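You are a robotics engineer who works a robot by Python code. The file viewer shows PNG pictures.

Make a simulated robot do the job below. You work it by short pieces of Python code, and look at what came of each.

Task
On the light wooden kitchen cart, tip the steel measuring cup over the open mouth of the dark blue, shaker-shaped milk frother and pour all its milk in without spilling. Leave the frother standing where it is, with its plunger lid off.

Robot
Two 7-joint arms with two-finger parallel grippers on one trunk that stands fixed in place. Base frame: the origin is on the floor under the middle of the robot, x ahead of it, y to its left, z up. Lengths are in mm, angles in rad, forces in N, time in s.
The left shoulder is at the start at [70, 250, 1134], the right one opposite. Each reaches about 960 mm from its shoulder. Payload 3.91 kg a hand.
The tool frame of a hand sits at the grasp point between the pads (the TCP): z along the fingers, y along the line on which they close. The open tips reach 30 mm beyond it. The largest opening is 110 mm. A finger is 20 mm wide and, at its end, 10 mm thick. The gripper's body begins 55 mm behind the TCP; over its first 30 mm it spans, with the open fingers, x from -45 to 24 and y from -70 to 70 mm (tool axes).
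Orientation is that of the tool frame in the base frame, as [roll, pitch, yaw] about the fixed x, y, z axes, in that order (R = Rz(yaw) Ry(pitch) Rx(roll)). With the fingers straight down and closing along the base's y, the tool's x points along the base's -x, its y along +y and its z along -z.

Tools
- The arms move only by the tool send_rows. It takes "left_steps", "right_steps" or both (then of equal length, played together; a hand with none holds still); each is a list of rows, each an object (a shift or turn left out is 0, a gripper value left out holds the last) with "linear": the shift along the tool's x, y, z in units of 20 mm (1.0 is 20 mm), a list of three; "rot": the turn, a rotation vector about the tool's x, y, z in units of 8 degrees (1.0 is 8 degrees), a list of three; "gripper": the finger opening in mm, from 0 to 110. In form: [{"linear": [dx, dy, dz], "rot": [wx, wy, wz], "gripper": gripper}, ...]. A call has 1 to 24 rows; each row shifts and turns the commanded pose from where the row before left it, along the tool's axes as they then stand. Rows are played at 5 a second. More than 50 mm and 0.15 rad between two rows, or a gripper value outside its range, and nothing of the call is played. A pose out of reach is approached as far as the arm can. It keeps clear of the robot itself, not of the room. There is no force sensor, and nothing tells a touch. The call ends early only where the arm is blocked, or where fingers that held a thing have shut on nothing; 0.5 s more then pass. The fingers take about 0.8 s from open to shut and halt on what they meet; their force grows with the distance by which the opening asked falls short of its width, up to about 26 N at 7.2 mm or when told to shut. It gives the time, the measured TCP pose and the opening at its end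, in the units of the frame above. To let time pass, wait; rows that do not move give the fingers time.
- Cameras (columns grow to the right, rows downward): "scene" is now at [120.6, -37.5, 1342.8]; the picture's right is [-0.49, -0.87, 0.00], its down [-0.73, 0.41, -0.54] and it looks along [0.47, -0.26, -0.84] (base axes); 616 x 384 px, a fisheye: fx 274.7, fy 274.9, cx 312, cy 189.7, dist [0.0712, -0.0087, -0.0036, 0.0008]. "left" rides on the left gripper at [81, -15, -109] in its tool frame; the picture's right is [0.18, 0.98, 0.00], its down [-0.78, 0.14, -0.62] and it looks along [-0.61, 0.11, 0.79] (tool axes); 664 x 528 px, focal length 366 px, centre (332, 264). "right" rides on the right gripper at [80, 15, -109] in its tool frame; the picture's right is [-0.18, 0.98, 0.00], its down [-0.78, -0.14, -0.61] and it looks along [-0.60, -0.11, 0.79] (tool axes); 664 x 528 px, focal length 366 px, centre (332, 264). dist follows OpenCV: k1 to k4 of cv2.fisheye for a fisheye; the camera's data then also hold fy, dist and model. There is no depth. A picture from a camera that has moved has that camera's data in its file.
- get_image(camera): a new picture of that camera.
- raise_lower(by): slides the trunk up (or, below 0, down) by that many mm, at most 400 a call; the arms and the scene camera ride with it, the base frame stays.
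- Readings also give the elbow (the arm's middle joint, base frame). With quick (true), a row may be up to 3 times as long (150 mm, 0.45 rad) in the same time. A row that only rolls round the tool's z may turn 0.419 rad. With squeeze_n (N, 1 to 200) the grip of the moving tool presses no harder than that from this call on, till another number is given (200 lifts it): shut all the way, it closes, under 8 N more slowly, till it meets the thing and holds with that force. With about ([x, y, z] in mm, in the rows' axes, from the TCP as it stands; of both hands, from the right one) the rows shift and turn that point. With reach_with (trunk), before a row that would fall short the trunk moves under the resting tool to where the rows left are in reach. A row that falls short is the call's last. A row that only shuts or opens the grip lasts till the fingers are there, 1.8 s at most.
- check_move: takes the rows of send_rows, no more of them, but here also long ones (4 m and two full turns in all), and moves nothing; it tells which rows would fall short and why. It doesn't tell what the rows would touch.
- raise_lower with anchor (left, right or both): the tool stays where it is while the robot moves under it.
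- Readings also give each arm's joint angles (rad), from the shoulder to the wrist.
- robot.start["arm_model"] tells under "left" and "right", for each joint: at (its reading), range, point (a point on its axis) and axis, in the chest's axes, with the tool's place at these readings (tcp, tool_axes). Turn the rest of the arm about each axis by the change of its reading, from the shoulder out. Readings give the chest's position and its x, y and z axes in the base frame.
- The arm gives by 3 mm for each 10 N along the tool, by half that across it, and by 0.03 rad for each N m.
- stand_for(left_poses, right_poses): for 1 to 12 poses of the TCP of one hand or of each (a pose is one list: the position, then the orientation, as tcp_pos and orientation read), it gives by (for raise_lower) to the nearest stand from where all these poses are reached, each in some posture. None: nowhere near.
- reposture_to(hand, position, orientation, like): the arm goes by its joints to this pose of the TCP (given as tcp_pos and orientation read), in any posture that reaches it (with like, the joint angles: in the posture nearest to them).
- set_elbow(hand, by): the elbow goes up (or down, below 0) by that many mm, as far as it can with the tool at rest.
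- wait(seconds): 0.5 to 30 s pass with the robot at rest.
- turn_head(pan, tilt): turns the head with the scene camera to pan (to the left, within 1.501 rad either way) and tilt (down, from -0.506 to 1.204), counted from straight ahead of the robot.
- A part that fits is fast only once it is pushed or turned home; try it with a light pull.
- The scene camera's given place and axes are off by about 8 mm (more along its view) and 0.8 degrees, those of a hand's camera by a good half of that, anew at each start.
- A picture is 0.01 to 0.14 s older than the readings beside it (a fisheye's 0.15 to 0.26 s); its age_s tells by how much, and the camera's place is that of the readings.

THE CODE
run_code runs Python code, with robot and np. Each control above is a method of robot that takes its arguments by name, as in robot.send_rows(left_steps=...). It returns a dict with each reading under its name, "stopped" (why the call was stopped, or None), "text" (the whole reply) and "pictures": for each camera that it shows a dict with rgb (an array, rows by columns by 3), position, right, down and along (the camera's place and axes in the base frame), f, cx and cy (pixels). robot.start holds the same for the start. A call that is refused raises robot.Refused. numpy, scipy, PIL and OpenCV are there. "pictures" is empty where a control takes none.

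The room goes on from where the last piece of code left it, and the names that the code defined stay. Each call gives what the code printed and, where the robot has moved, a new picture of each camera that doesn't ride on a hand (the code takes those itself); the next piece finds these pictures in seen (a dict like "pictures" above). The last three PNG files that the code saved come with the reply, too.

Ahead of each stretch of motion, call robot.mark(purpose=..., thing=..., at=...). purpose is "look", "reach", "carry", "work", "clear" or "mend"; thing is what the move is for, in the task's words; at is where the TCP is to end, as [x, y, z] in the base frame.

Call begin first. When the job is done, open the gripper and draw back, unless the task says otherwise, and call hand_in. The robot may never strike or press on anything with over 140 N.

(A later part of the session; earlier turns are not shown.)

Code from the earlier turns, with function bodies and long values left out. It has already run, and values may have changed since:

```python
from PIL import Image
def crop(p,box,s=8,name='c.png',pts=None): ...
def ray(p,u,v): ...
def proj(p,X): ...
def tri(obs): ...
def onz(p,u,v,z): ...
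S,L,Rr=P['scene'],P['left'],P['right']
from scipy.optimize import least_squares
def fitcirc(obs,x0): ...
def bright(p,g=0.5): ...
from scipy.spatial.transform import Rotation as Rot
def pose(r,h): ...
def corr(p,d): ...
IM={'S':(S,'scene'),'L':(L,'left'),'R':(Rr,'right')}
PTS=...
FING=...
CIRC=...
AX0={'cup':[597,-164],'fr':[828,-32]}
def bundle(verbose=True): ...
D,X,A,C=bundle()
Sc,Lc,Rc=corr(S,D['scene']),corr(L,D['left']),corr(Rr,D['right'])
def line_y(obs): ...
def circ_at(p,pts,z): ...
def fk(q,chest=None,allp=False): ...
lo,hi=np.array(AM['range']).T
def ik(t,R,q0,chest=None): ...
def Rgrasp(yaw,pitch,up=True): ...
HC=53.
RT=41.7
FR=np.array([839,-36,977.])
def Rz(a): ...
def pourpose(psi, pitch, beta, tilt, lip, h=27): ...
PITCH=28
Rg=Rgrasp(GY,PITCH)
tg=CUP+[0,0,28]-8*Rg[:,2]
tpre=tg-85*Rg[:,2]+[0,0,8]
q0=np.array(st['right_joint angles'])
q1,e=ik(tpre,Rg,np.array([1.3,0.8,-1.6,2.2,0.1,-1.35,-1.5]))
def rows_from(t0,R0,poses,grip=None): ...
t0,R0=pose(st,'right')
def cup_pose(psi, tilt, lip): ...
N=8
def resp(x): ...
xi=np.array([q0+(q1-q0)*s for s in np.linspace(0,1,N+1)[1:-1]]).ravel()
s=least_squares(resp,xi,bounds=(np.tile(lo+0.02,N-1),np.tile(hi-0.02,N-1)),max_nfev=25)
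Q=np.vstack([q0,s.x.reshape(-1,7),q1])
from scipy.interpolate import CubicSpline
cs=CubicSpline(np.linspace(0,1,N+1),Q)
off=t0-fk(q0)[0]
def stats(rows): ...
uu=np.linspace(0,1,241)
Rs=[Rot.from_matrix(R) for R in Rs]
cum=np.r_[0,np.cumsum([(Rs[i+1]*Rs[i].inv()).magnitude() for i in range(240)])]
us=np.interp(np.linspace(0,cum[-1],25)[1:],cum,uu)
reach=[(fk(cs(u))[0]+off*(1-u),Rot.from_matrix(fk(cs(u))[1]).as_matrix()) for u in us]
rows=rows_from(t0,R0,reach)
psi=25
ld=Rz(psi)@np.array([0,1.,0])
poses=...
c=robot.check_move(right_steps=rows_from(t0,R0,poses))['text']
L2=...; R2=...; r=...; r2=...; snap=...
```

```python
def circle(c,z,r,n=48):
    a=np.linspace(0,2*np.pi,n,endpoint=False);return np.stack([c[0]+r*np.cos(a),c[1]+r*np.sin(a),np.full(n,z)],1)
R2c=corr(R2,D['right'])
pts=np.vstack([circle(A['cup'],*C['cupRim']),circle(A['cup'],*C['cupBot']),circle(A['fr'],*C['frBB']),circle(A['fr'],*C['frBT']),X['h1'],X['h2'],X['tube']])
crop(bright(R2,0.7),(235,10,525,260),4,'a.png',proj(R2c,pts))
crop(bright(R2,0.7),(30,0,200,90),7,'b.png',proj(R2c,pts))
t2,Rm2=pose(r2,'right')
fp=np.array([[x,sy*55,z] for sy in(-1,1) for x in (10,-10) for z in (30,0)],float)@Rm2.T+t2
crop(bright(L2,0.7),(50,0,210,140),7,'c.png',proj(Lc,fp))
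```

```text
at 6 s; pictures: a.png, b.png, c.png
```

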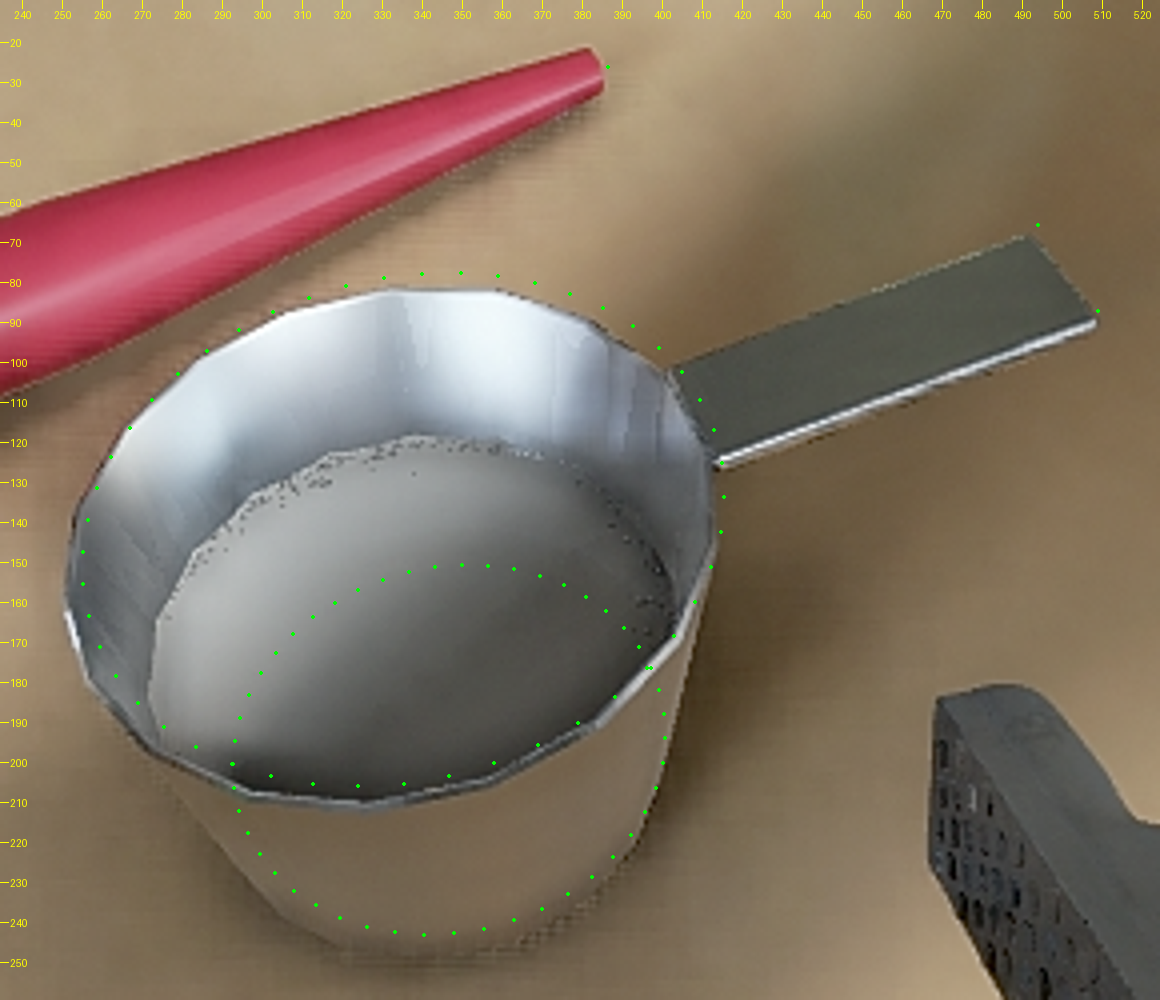

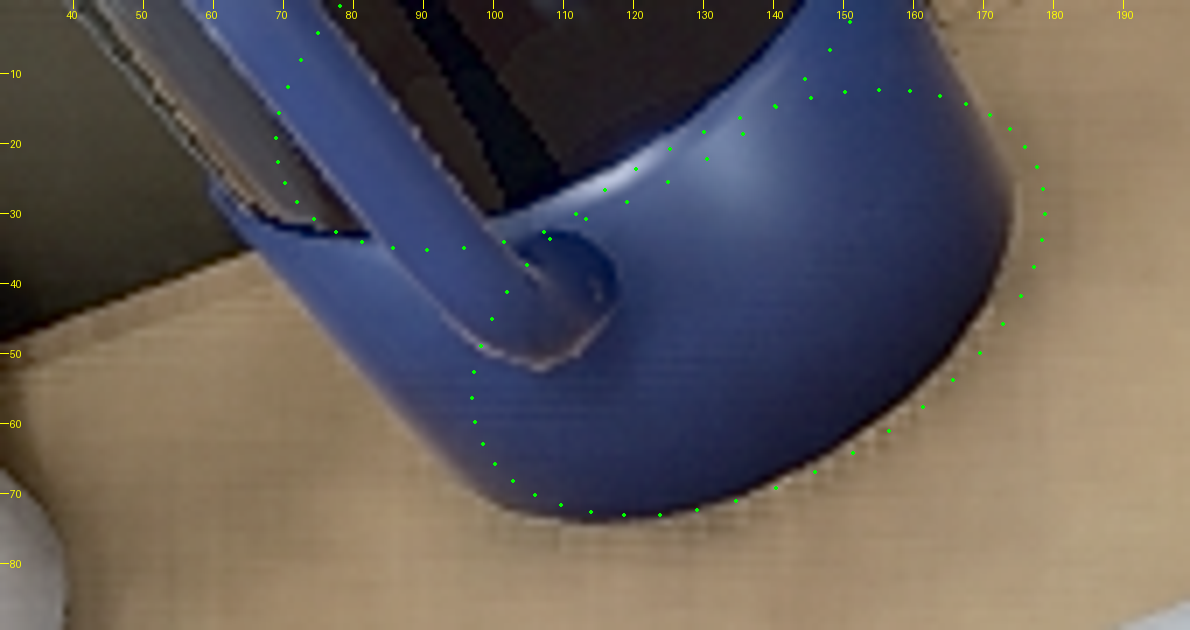

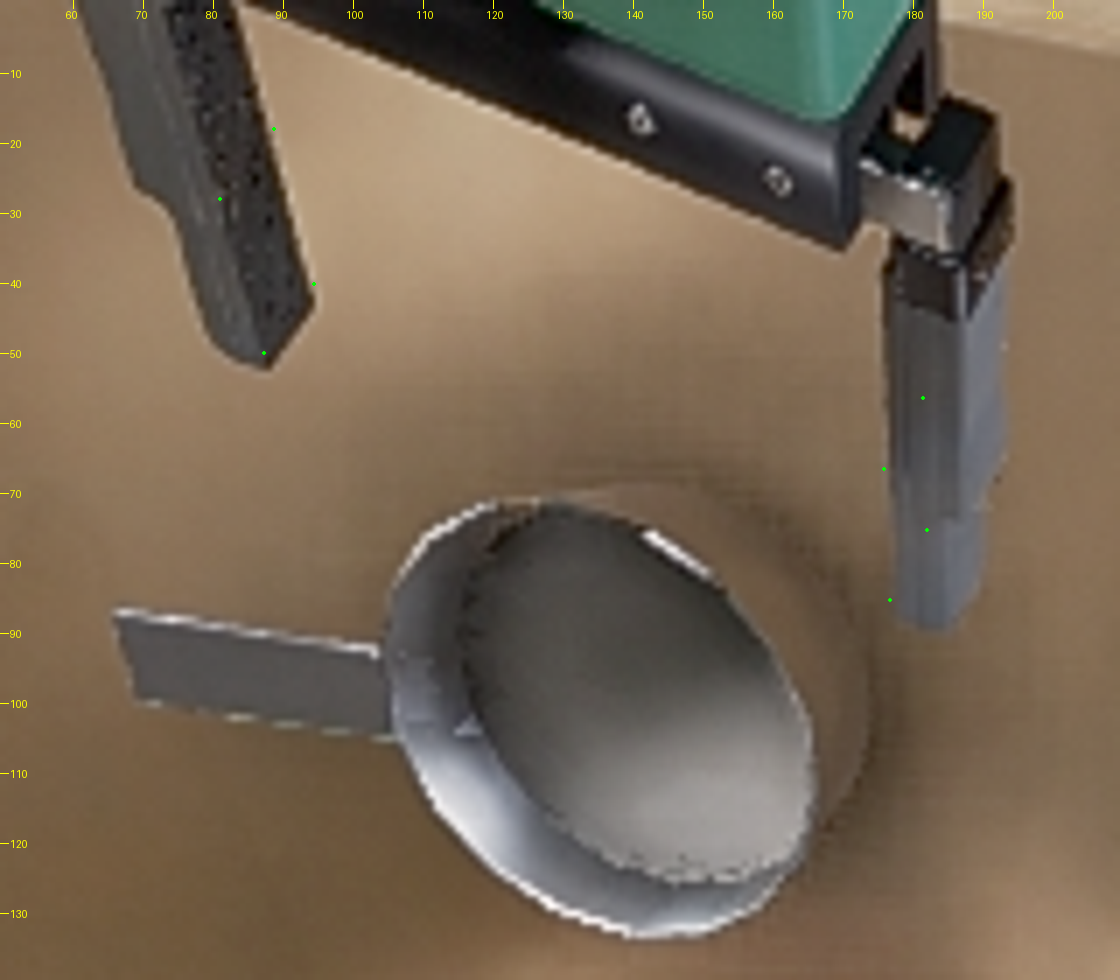

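```python
IM['R2']=(R2,'right')
PTS['h1']['R2']=(508.3,89.5);PTS['h2']['R2']=(491.3,68.3);PTS['tube']['R2']=(384.5,26.5)
CIRC['cupRim'][1]['R2']=[(251.7,150),(259,128),(274,109),(295,94),(318,85),(345,82),(370,86),(391,96),(412.5,137),(409.5,158),(395,181),(371,199),(342,209),(311,211),(283,204),(263,188.5),(253,171)]
CIRC['cupBot'][1]['R2']=[(305,238),(320,246),(340,249),(360,246),(380,236),(392,222)]
CIRC['frBB'][1]['R2']=[(101,71.5),(112,74),(125,73.3),(140,68.7),(152,62.5),(163,53),(171,42),(174.3,32)]
CIRC['frBT'][1]['R2']=[(65,31),(73,33.5),(81,34),(100,31),(112,27),(123,21.5),(133,13.5),(141,5)]
def bundle(verbose=True):
    names=list(PTS); cn=list(CIRC); an=list(AX0); ik_=list(IM)
    x0=[0.]*(18+6*len(ik_))
    for n in names: x0+=list(tri([(IM[k][0],*uv) for k,uv in PTS[n].items()])[0])
    for a in an: x0+=AX0[a]
    for c in cn: x0+=list(CIRC[c][2:])
    x0+=[30,10,0]
    def unpack(x):
        D={'scene':x[0:6],'left':x[6:12],'right':x[12:18]}
        i=18;X={}
        for k in ik_: D[k]=x[i:i+6];i+=6
        for n in names: X[n]=x[i:i+3];i+=3
        A={}
        for a in an: A[a]=x[i:i+2];i+=2
        C={}
        for c in cn: C[c]=x[i:i+2];i+=2
        return D,X,A,C,x[i:]
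    def res(x,dbg=False):
        D,X,A,C,F=unpack(x)
        cam0={k:corr(p,D[c]) for k,(p,c) in IM.items()}
        cam={k:corr(cam0[k],D[k]) for k in IM}
        r=[]
        for k in IM: r+=list(D[k][:3]/1.0)+list(D[k][3:]/0.002)
        r+=list(D['scene'][:3]/np.array([5,5,8]))+list(D['scene'][3:]/0.009)
        for c in('left','right'): r+=list(D[c][:3]/np.array([3,3,4]))+list(D[c][3:]/0.005)
        for n in names:
            for k,uv in PTS[n].items():
                e=(proj(cam[k],X[n])[0]-uv); r+=list(e/0.6)
                if dbg and np.abs(e).max()>1: print(n,k,e.round(1))
        for k,h,rd,l in FING:
            t,R=pose(rd,h)
            for (sx,sy),uv in l:
                cc=cam0[k] if IM[k][1]==h else cam[k]
                e=proj(cc,R@np.array([sx*F[1],sy*(55+F[2]),F[0]])+t)[0]-uv; r+=list(e/0.9)
                if dbg and np.abs(e).max()>1: print('f',k,e.round(1))
        r+=[(F[0]-30)/1,(F[1]-10)/0.5,F[2]/0.5]
        for c in cn:
            a=A[CIRC[c][0]]
            for k,pts in CIRC[c][1].items():
                for u,v in pts:
                    Y=onz(cam[k],u,v,C[c][0]); r.append((np.hypot(*(Y[:2]-a))-C[c][1])/(2.5 if k=='S' else 1.2 if k in 'LR' else 0.7))
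        for g in (['c1','c2','c3','c4'],['d1','d2','d3','d4'],['t1','t2'],['h1','h2']):
            m=np.mean([X[n][2] for n in g]); r+=[(X[n][2]-m)/0.7 for n in g]
        r+=[(C['cupBot'][0]-X['t1'][2])/2,(C['frBB'][0]-X['t1'][2])/2]
        return np.array(r)
    s=least_squares(res,np.array(x0,float),x_scale='jac',max_nfev=15)
    D,X,A,C,F=unpack(s.x)
    if verbose:
        res(s.x,True)
        print('rms',s.fun.std())
        for k in D: print(k,D[k][:3].round(1),np.degrees(D[k][3:]).round(2))
        print({n:X[n].round(1).tolist() for n in X if n[0] in 'htf'});print({n:A[n].round(1) for n in A},{n:C[n].round(1) for n in C},F)
    return D,X,A,C
FING.append(('L','right',r2,[((1,1),(88,52.3)),((-1,1),(94.7,42.5))]))
D,X,A,C=bundle()
```

```text
rms 0.4981064778169561
scene [-6.  -0.4  7.3] [-0.35 -0.44 -0.27]
left [-0.9  3.4 -1.1] [ 0.1  -0.02  0.41]
right [-1.9 -4.6  2.7] [-0.29  0.13 -0.04]
S [-0.2 -0.   0.1] [-0.02 -0.02 -0.01]
L [ 0.1 -0.7 -0.4] [0.06 0.01 0.06]
R [ 0.1 -0.4 -0.2] [-0.    0.02  0.04]
R2 [ 0.5 -1.2 -0.2] [-0.    0.04 -0.03]
{'h1': [589.0, -255.4, 908.5], 'h2': [606.0, -255.4, 908.2], 'tube': [728.8, -240.9, 861.6], 'fh': [791.9, -34.8, 967.7], 't1': [874.3, 349.3, 856.2], 't2': [466.5, 348.7, 856.3]}
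{'cup': array([ 595.6, -164.6]), 'fr': array([832.6, -35.3])} {'cupRim': array([908.4,  41.2]), 'cupBot': array([857.1,  35.5]), 'frRim': array([980.8,  39.3]), 'frBT': array([892.2,  40.3]), 'frBB': array([855.6,  40.4])} [30.80954043  9.66497594  0.30879479]
at 6 s; pictures: none, as the robot has not moved
```

```python
CUP=np.array([595.6,-164.6,856.]);HC=52.4;RT=41.2;RB=35.5;FR=np.array([832.6,-35.3,981.])
GY=-21.3;Rg=Rgrasp(GY,PITCH);tg=CUP+[0,0,28]-8*Rg[:,2]
tc,Rcur=pose(r2,'right');tc=tc+[1.0,-0.6,0.5]
def sm(u): return u*u*(3-2*u)
def lerp(a,b,u):
    rv=Rot.from_matrix(b[1]@a[1].T).as_rotvec();return a[0]+(b[0]-a[0])*u,Rot.from_rotvec(rv*u).as_matrix()@a[1]
cc=CUP+[0,0,28];o0=Rcur.T@(tc-cc);o1=Rg.T@(tg-cc);print(o0,o1)
poses=[]
for u in np.linspace(0,1,9)[1:]:
    w=sm(min(1,u/0.7));R=lerp((tc,Rcur),(tg,Rg),w)[1]
    o=o0+(o1-o0)*np.array([w,w,sm(u)]);poses.append((cc+R@o,R))
rows=rows_from(tc,Rcur,poses)+[{},{'gripper':0}];print(stats(rows[:-2]))
c=robot.check_move(right_steps=rows)['text'];print(c)
if c=='every row is in reach':
    robot.mark(purpose='reach',thing='steel measuring cup',at=tg.tolist())
    r3=robot.send_rows(right_steps=rows);print(r3['text'],tg)
    R3=snap('right','a.png');L3=snap('left');crop(bright(L3,0.7),(50,0,250,160),5,'b.png')
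```

```text
[  4.85386542  -0.25518193 -92.79668568] [-4.45681676e-14  1.17068742e-14 -8.00000000e+00]
([4, 10, 14, 16, 16, 14, 10, 4], [0.014, 0.034, 0.043, 0.041, 0.027, 0.005, 0.0, 0.0])
every row is in reach
time: 9.2
left_tcp_pos: [492.2, 97.4, 1345.2]
left_orientation: [-3.141, -0.002, -3.14]
left_gripper_width: 110.1
left_joint angles: [2.251, 0.438, -1.438, 1.47, -0.949, 2.005, -1.925]
left_elbow: [357.0, 399.8, 1372.7]
right_tcp_pos: [588.2, -160.8, 888.6]
right_orientation: [3.133, -1.077, -0.364]
right_gripper_width: 79.4
right_joint angles: [1.484, 0.574, -1.932, 2.101, 0.311, -1.747, -1.112]
right_elbow: [413.8, -451.4, 1100.6]
right joints allow a turn about the tool's z of: [5.585, -2.443]
trunk travel left (down, up): [-569.0, 371.0]
chest position: [3.9, 0.5, 1135.1]
chest axes: [[1.0, 0.0, -0.0041], [0.0, 1.0, 0.0002], [0.0041, -0.0002, 1.0]]
head pan, tilt: [-0.51, 0.997] [ 589.01892379 -162.0341456   887.7557725 ]
at 9 s; pictures: scene, a.png, b.png
```

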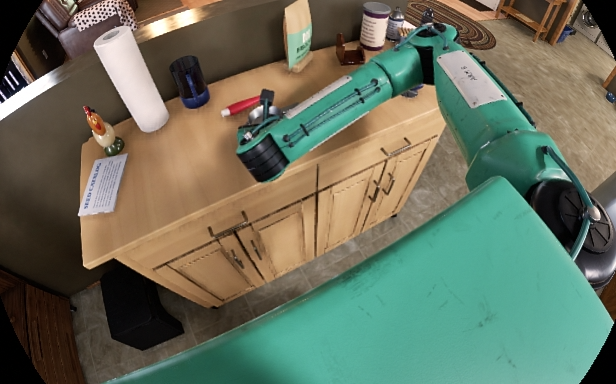

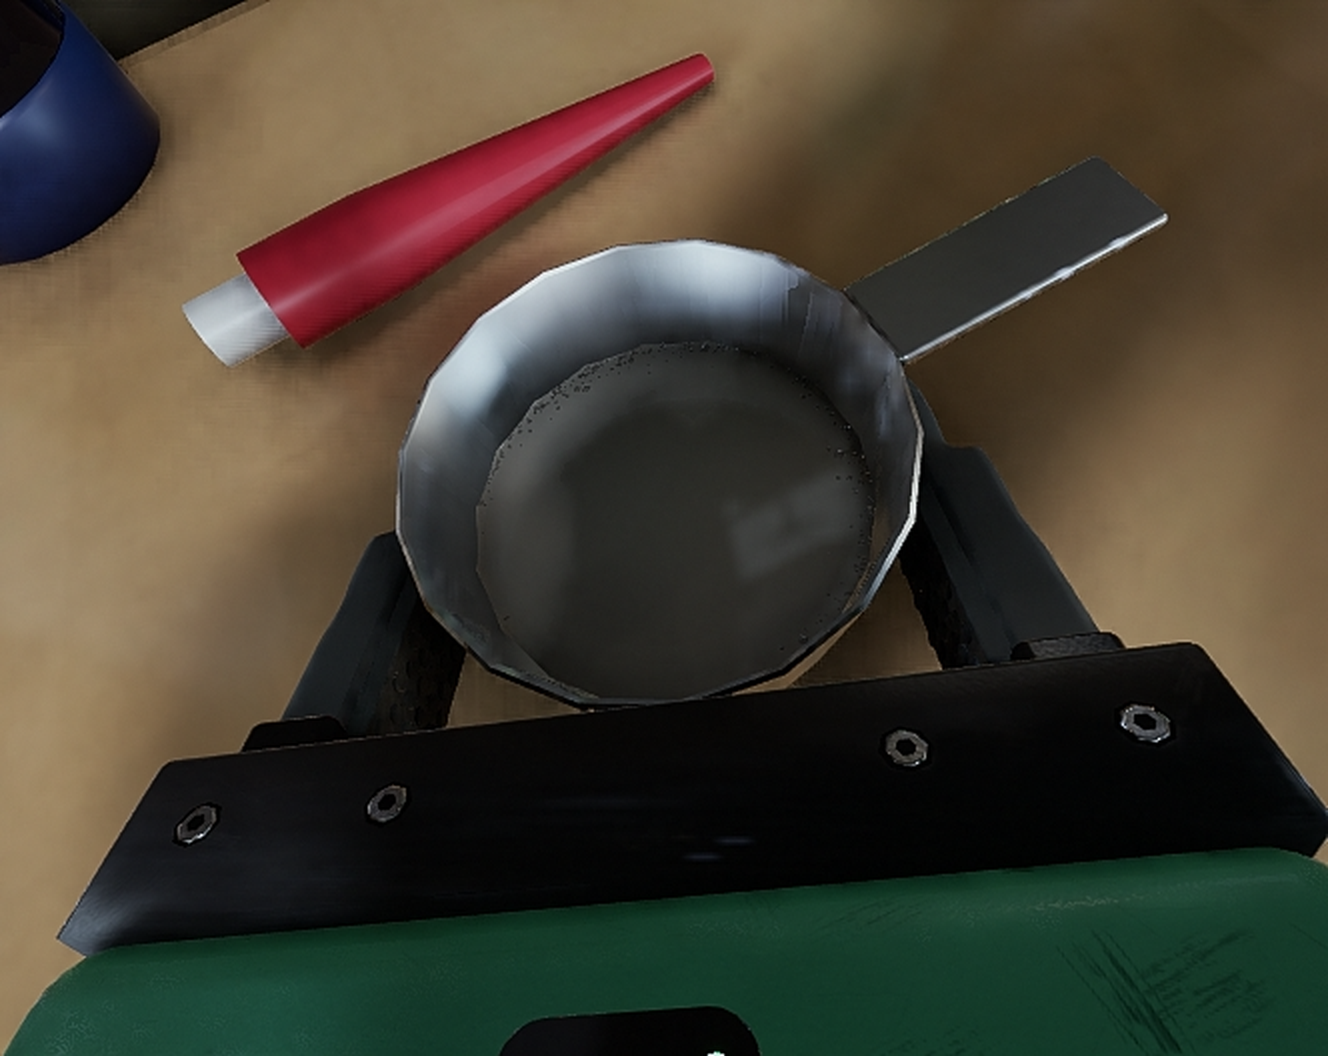

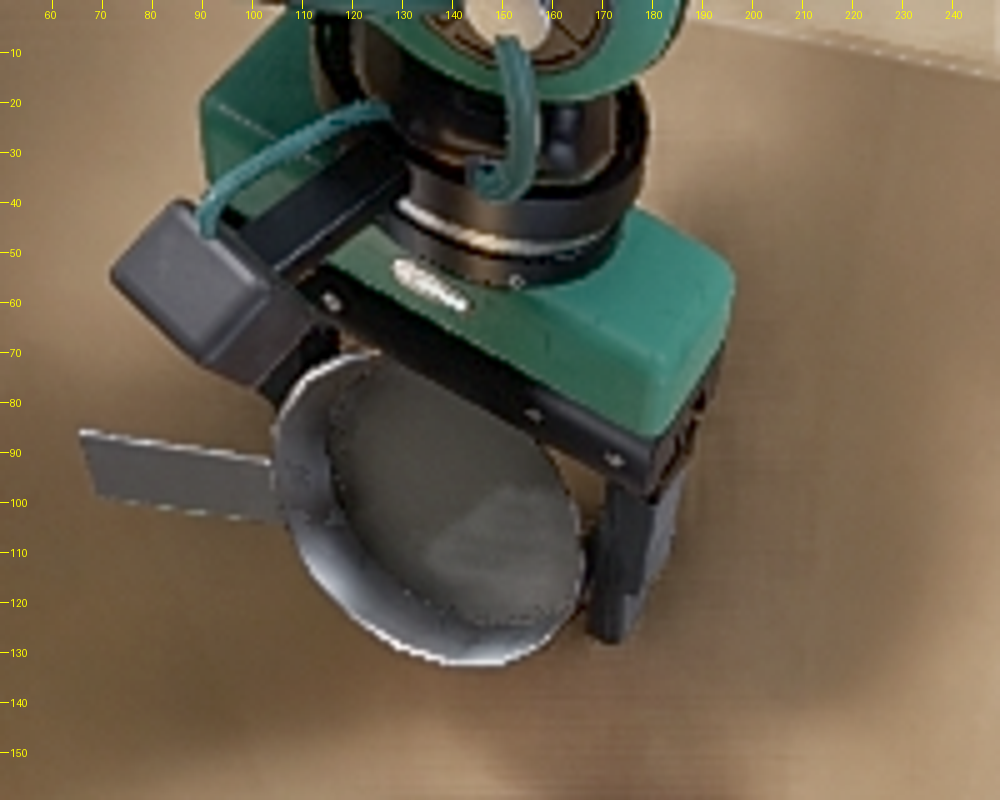

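```python
Rg0=Rgrasp(0,PITCH);tg0=np.array([0,0,28.])-8*Rg0[:,2]
def box(x,y,z,n=9):
    return np.array(np.meshgrid(np.linspace(*x,n),np.linspace(*y,n),np.linspace(*z,n))).reshape(3,-1).T
cupT=(np.vstack([circle((0,0),z,RB+(RT-RB)*z/HC) for z in np.linspace(0,HC,12)])-tg0)@Rg0
parts={'cup':cupT,'finger':np.vstack([box((-10,10),(-51,-40),(5,30)),box((-10,10),(-57,-40),(-45,5),13),box((-12,12),(-60,-40),(-55,-40))]),
 'body':box((-45,24),(-70,70),(-115,-55),15),'cam':box((60,110),(-8,38),(-140,-90))}
def dcyl(Pw,c,r,top):
    dr=np.hypot(Pw[:,0]-c[0],Pw[:,1]-c[1])-r;dz=Pw[:,2]-top
    return np.where((dr<0)&(dz<0),np.maximum(dr,dz),np.hypot(np.maximum(dr,0),np.maximum(dz,0))).min()
def clear(t,R):
    out={}
    for k,Pp in parts.items():
        W=Pp@R.T+t
        out[k]=round(min(dcyl(W,FR,40,FR[2]),*[dcyl(W,FR+[-d,0,0],7,972) for d in (45,55,65,72)]))
    W=np.vstack(list(parts.values()))@R.T+t
    out['towel']=round(dcyl(W,(817,100),48,1130))
    return out
t3,Rm3=pose(r3,'right');R3c=corr(R3,D['right'])
crop(bright(R3,0.7),(100,70,600,390),2,'a.png',proj(R3c,np.vstack([cupT[-48:],[[10,-57,z] for z in (0,-20,-40)],[[24,y,-55] for y in (-70,0,70)]])@Rm3.T+t3))
PSI=20;ld=Rz(PSI)@np.array([0,1.,0])
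for tilt in (0,15,25,30,40,50,60,75,90,105):
    for d in (14,):
        for h in range(10,90,2):
            c=clear(*cup_pose(PSI,tilt,FR-d*ld+[0,0,h]))
            if min(c.values())>=9: print(tilt,d,h,c);break
# milk level from close view
mk=[(238,258),(244,229),(265,203),(296,182),(335,171),(372,174),(409,195),(434,235),(436,270),(248,313),(275,340)]
for z in (876,880,884,888): print(z,circ_at(R3c,mk,z))
```

```text
0 14 62 {'cup': 10, 'finger': 18, 'body': 37, 'cam': 141, 'towel': 86}
15 14 58 {'cup': 9, 'finger': 13, 'body': 30, 'cam': 141, 'towel': 87}
25 14 54 {'cup': 9, 'finger': 10, 'body': 29, 'cam': 137, 'towel': 85}
30 14 52 {'cup': 11, 'finger': 9, 'body': 30, 'cam': 134, 'towel': 84}
40 14 50 {'cup': 18, 'finger': 10, 'body': 33, 'cam': 130, 'towel': 70}
50 14 44 {'cup': 22, 'finger': 9, 'body': 28, 'cam': 119, 'towel': 54}
60 14 40 {'cup': 26, 'finger': 10, 'body': 24, 'cam': 110, 'towel': 42}
75 14 32 {'cup': 28, 'finger': 9, 'body': 13, 'cam': 91, 'towel': 30}
90 14 36 {'cup': 36, 'finger': 17, 'body': 9, 'cam': 82, 'towel': 24}
105 14 42 {'cup': 42, 'finger': 21, 'body': 9, 'cam': 73, 'towel': 19}
876 (array([ 598.8, -164.5,   40.7]), np.float64(0.3))
880 (array([ 596.8, -164.3,   39.5]), np.float64(0.3))
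884 (array([ 594.9, -164. ,   38.3]), np.float64(0.3))
888 (array([ 593. , -163.7,   37. ]), np.float64(0.3))
at 9 s; pictures: a.png
```

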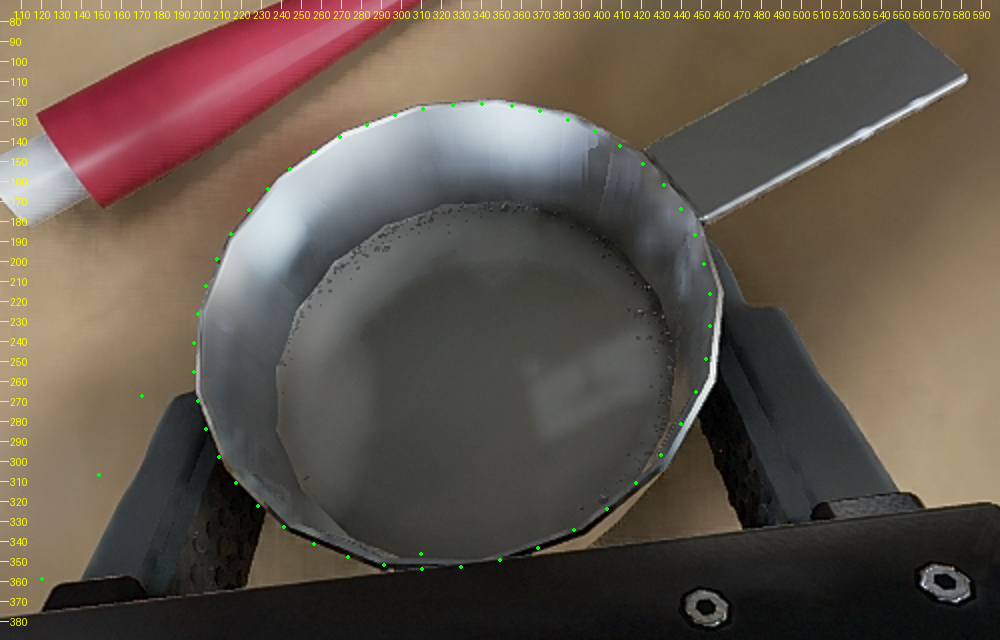

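```python
PSI=28;ld=Rz(PSI)@np.array([0,1.,0])
lip0=CUP+Rz(GY)@np.array([0,RT,HC]);lip1=FR-16*ld+[0,0,62]
B=[lip0,lip0+[0,0,140],lip1+[-70,-45,10],lip1]
def bez(B,u): return (1-u)**3*B[0]+3*u*(1-u)**2*B[1]+3*u*u*(1-u)*B[2]+u**3*B[3]
def cl(u): return min(1,max(0,u))
carry=[]
for s_ in np.linspace(0,1,21)[1:]:
    u=sm(s_);carry.append(cup_pose(GY+(PSI-GY)*sm(cl((s_-0.1)/0.85)),15*sm(cl((s_-0.6)/0.4)),bez(B,u)))
print([min(clear(*p).values()) for p in carry])
TT=[15,25,30,40,50,60,75,90,105];HH=[62,55,52,48,43,39,35,37,42];DD=[16,14,14,14,14,14,14,13,12]
pour=[cup_pose(PSI,a,FR-np.interp(a,TT,DD)*ld+[0,0,np.interp(a,TT,HH)]) for a in TT[1:]]
print([clear(*p) for p in pour])
c=robot.check_move(right_steps=rows_from(tg,Rg,carry[1::2]+pour))['text'];print(c)
rows=rows_from(tg,Rg,carry);print(stats(rows))
if c=='every row is in reach' and min(min(clear(*p).values()) for p in carry)>=10:
    robot.mark(purpose='carry',thing='steel measuring cup',at=carry[-1][0].tolist())
    r4=robot.send_rows(right_steps=rows);print(r4['text'],carry[-1][0],Rot.from_matrix(carry[-1][1]).as_euler('xyz'))
    R4=snap('right','a.png');L4=snap('left');crop(bright(L4,0.7),(100,100,400,330),4,'b.png')
    S4=snap('scene');crop(bright(S4,0.7),(90,0,330,160),5,'c.png')
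```

```text
[147, 146, 145, 142, 136, 126, 114, 100, 85, 70, 56, 46, 33, 19, 14, 13, 13, 13, 13, 13]
[{'cup': 10, 'finger': 11, 'body': 37, 'cam': 138, 'towel': 92}, {'cup': 11, 'finger': 9, 'body': 35, 'cam': 134, 'towel': 91}, {'cup': 17, 'finger': 8, 'body': 32, 'cam': 128, 'towel': 76}, {'cup': 21, 'finger': 8, 'body': 28, 'cam': 118, 'towel': 63}, {'cup': 25, 'finger': 9, 'body': 23, 'cam': 109, 'towel': 53}, {'cup': 31, 'finger': 12, 'body': 15, 'cam': 94, 'towel': 43}, {'cup': 37, 'finger': 18, 'body': 10, 'cam': 82, 'towel': 39}, {'cup': 42, 'finger': 21, 'body': 9, 'cam': 70, 'towel': 37}]
every row is in reach
([3, 8, 13, 16, 18, 20, 22, 23, 25, 26, 27, 27, 26, 24, 21, 18, 14, 10, 6, 2], [0.0, 0.0, 0.009, 0.024, 0.038, 0.05, 0.059, 0.066, 0.072, 0.075, 0.076, 0.075, 0.073, 0.073, 0.072, 0.069, 0.061, 0.048, 0.031, 0.011])
time: 13.5
left_tcp_pos: [492.1, 97.6, 1345.3]
left_orientation: [-3.141, -0.002, -3.14]
left_gripper_width: 110.1
left_joint angles: [2.255, 0.436, -1.438, 1.466, -0.946, 2.011, -1.925]
left_elbow: [355.3, 400.8, 1367.8]
right_tcp_pos: [854.0, -92.0, 1034.9]
right_orientation: [2.624, -1.02, 0.937]
right_gripper_width: 79.4
right_joint angles: [1.798, 0.435, -1.977, 1.34, 0.812, -0.503, -2.227]
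right_elbow: [433.9, -402.2, 1210.0]
right joints allow a turn about the tool's z of: [6.283, -1.571]
trunk travel left (down, up): [-569.0, 371.0]
chest position: [4.8, 0.0, 1133.5]
chest axes: [[1.0, 0.0, -0.0046], [0.0, 1.0, 0.0], [0.0046, 0.0, 1.0]]
head pan, tilt: [-0.51, 0.997] [ 855.06637387  -92.59891564 1033.72255215] [ 2.62296096 -1.0214421   0.94169814]
at 15 s; pictures: scene, a.png, b.png, c.png
```

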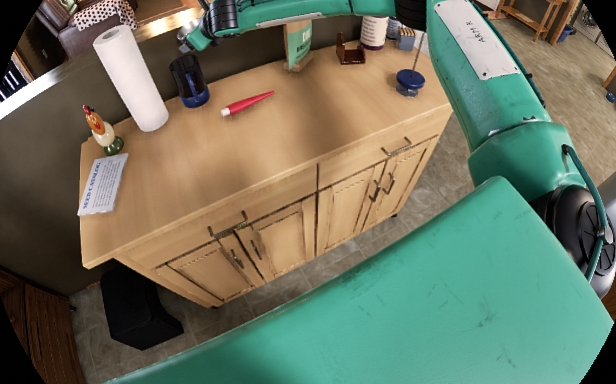

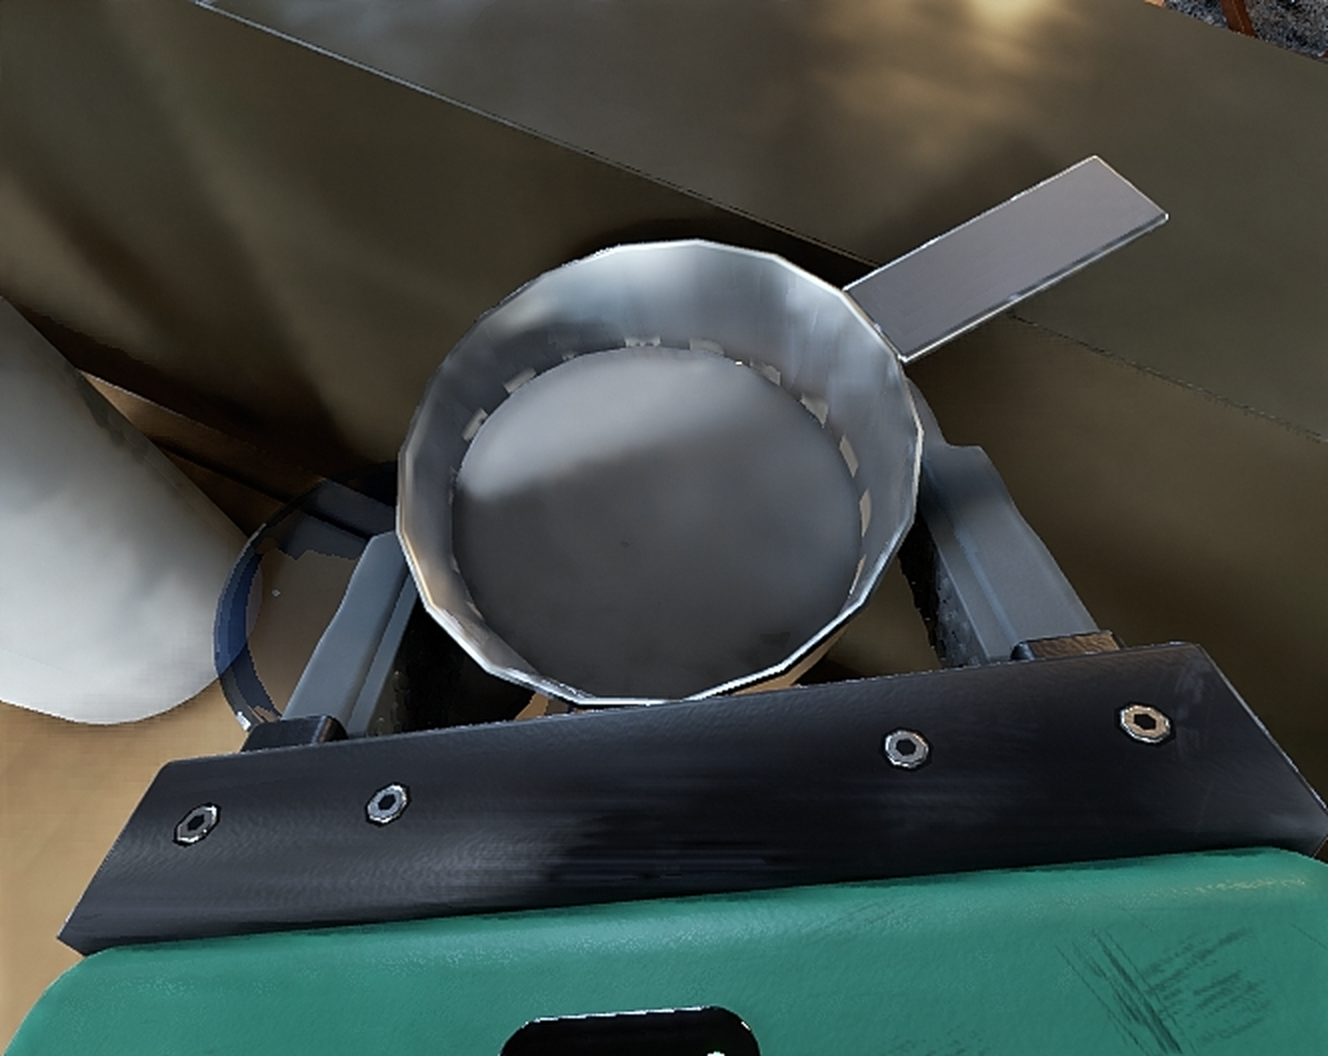

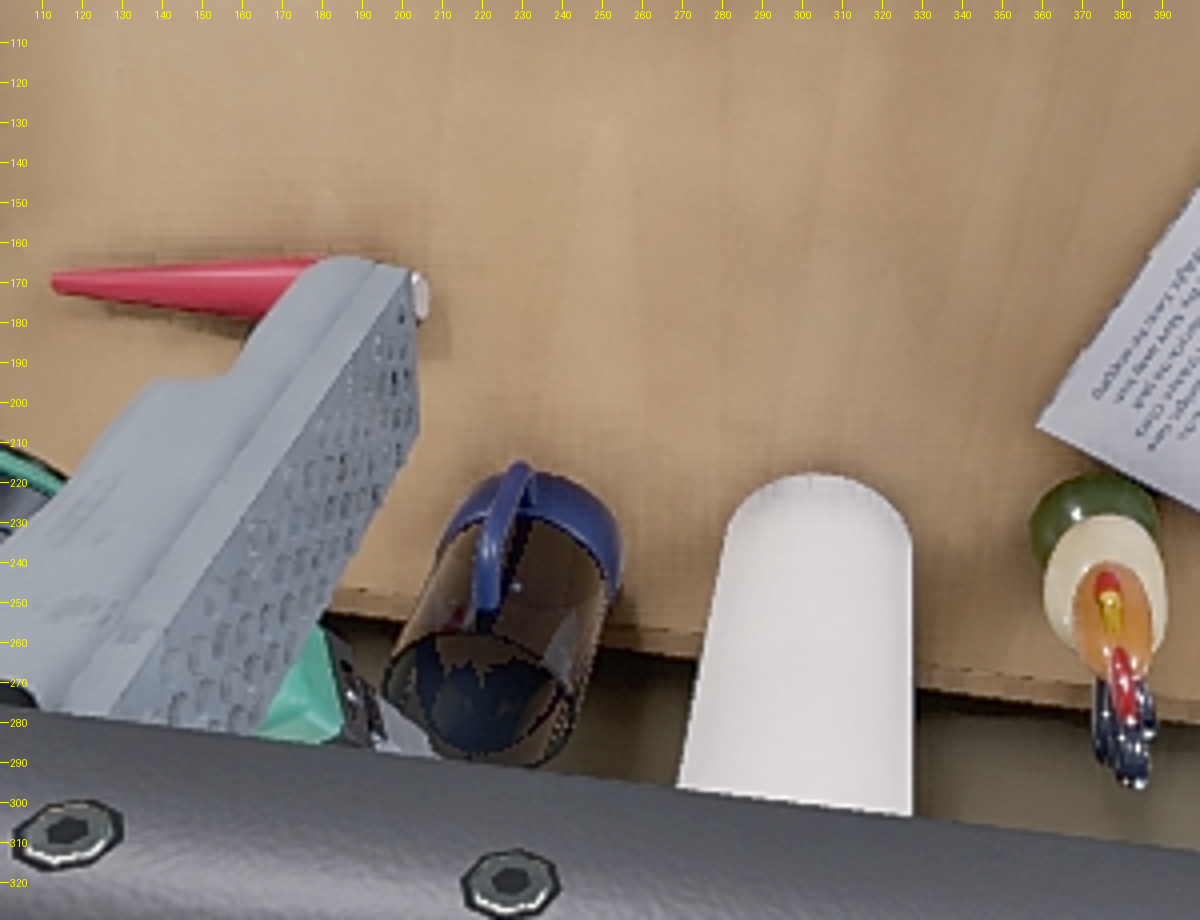

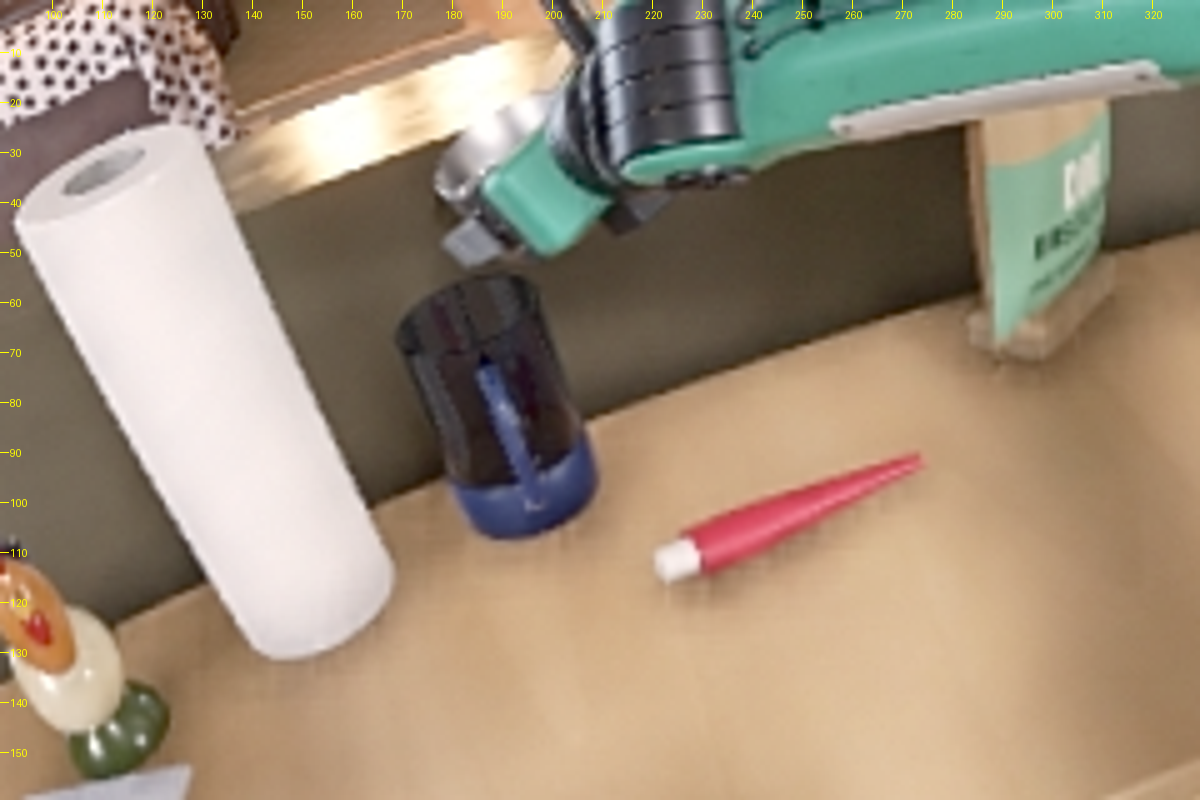

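```python
R4c=corr(R4,D['right']);t4,Rm4=pose(r4,'right')
crop(bright(R4,0.55),(90,210,320,385),5,'a.png',proj(R4c,circle(FR,FR[2],39.3)))
Sc=corr(corr(S,D['scene']),D['S']);Lc=corr(corr(L,D['left']),D['L'])
print('wall',line_y([(Sc,140,42),(Sc,200,22.5),(Lc,615,383.3),(R4c,100,1),(R4c,295,76),(R4c,505,157),(R4c,660,220)]))
crop(bright(S4,0.7),(160,10,220,80),14,'b.png',proj(corr(corr(S4,D['scene']),D['S']),np.vstack([cupT[-48:]@Rm4.T+t4,circle(FR,FR[2],39.3)])))
```

```text
wall (array([ 933.64445228, 1036.79802643]), array([ 3.47309536, -3.53230964, -0.2306992 , -0.29339729,  0.21324556,
        0.62456132, -0.248397  ]))
at 15 s; pictures: a.png, b.png
```

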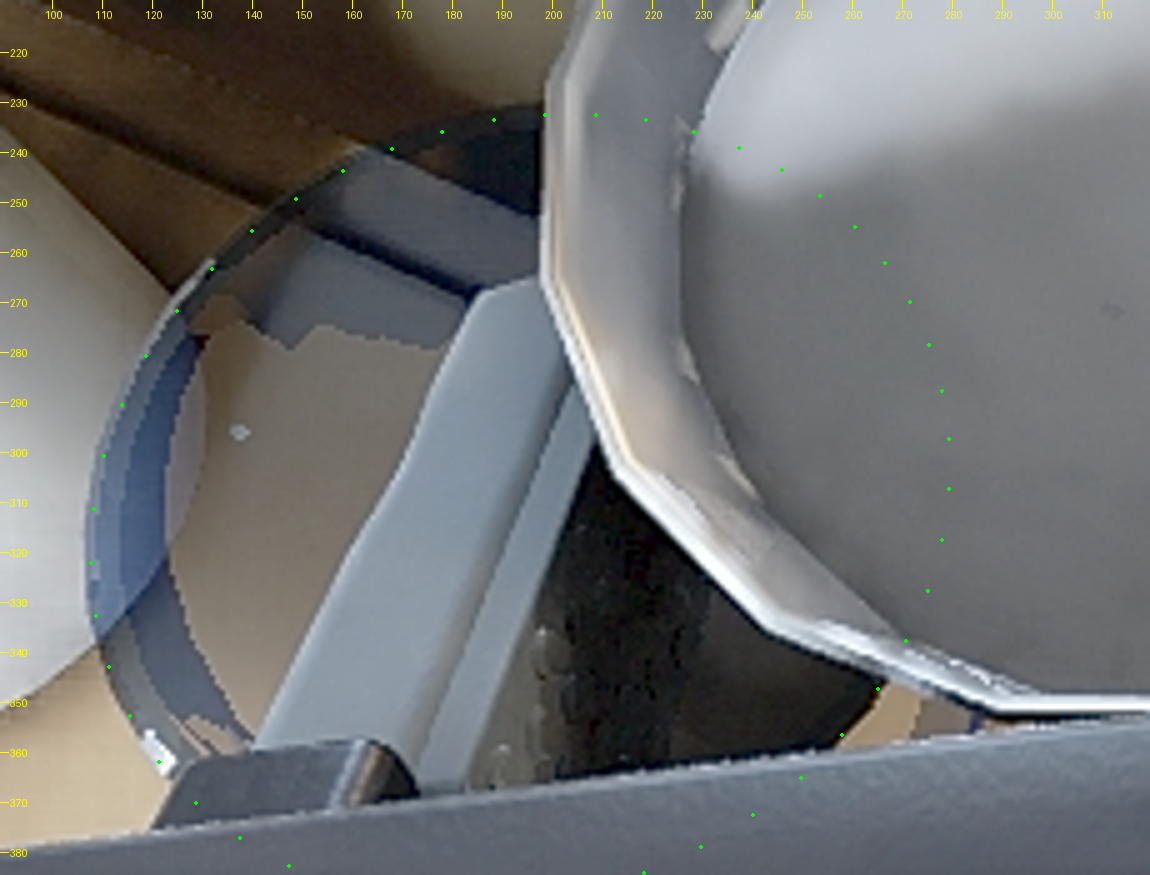

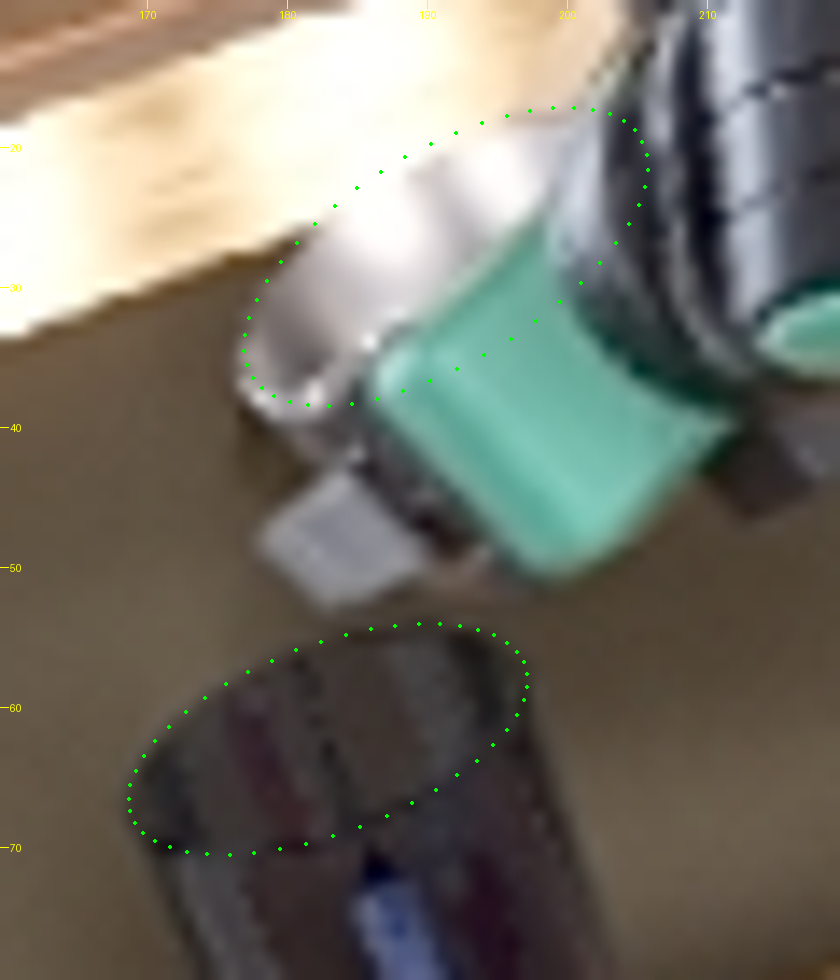

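```python
def pp(a): return cup_pose(PSI,a,FR-np.interp(a,TT,DD)*ld+[0,0,np.interp(a,TT,HH)])
steps=np.r_[1.5,2.5,2.5,2.2,2,1.7,np.full(18,1.4)];ang=15+np.cumsum(steps);print(ang[-1])
cur=carry[-1];poses=[pp(a) for a in ang]
c=robot.check_move(right_steps=rows_from(*cur,[pp(a) for a in np.linspace(20,105,18)]))['text'];print(c)
if c=='every row is in reach':
    robot.mark(purpose='work',thing='pour the milk from the steel measuring cup into the milk frother',at=pp(103)[0].tolist())
    r5=robot.send_rows(right_steps=rows_from(*cur,poses));cur=poses[-1];tilt=ang[-1]
    R5=snap('right','a.png');S5=snap('scene');L5=snap('left')
    print(r5['text'],cur[0],Rot.from_matrix(cur[1]).as_euler('xyz'))
    crop(bright(L5,0.7),(150,190,300,310),7,'b.png');crop(bright(S5,0.7),(130,0,260,130),7,'c.png')
```

```text
52.59999999999998
every row is in reach
time: 19.6
left_tcp_pos: [492.1, 97.7, 1345.3]
left_orientation: [-3.141, -0.002, -3.14]
left_gripper_width: 110.1
left_joint angles: [2.255, 0.436, -1.438, 1.464, -0.948, 2.011, -1.925]
left_elbow: [355.3, 400.8, 1367.8]
right_tcp_pos: [851.6, -86.2, 1043.6]
right_orientation: [1.913, -0.564, 1.47]
right_gripper_width: 79.2
right_joint angles: [1.847, 0.344, -2.103, 1.403, 0.391, -0.792, -2.306]
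right_elbow: [442.8, -365.3, 1227.7]
right joints allow a turn about the tool's z of: [5.76, -1.047]
trunk travel left (down, up): [-569.0, 371.0]
chest position: [4.7, 0.1, 1133.6]
chest axes: [[1.0, 0.0, -0.0045], [0.0, 1.0, 0.0], [0.0045, 0.0, 1.0]]
head pan, tilt: [-0.51, 0.997] [ 852.38320186  -87.55260302 1043.15107735] [ 1.91541153 -0.56602476  1.46965834]
at 22 s; pictures: scene, a.png, b.png, c.png
```

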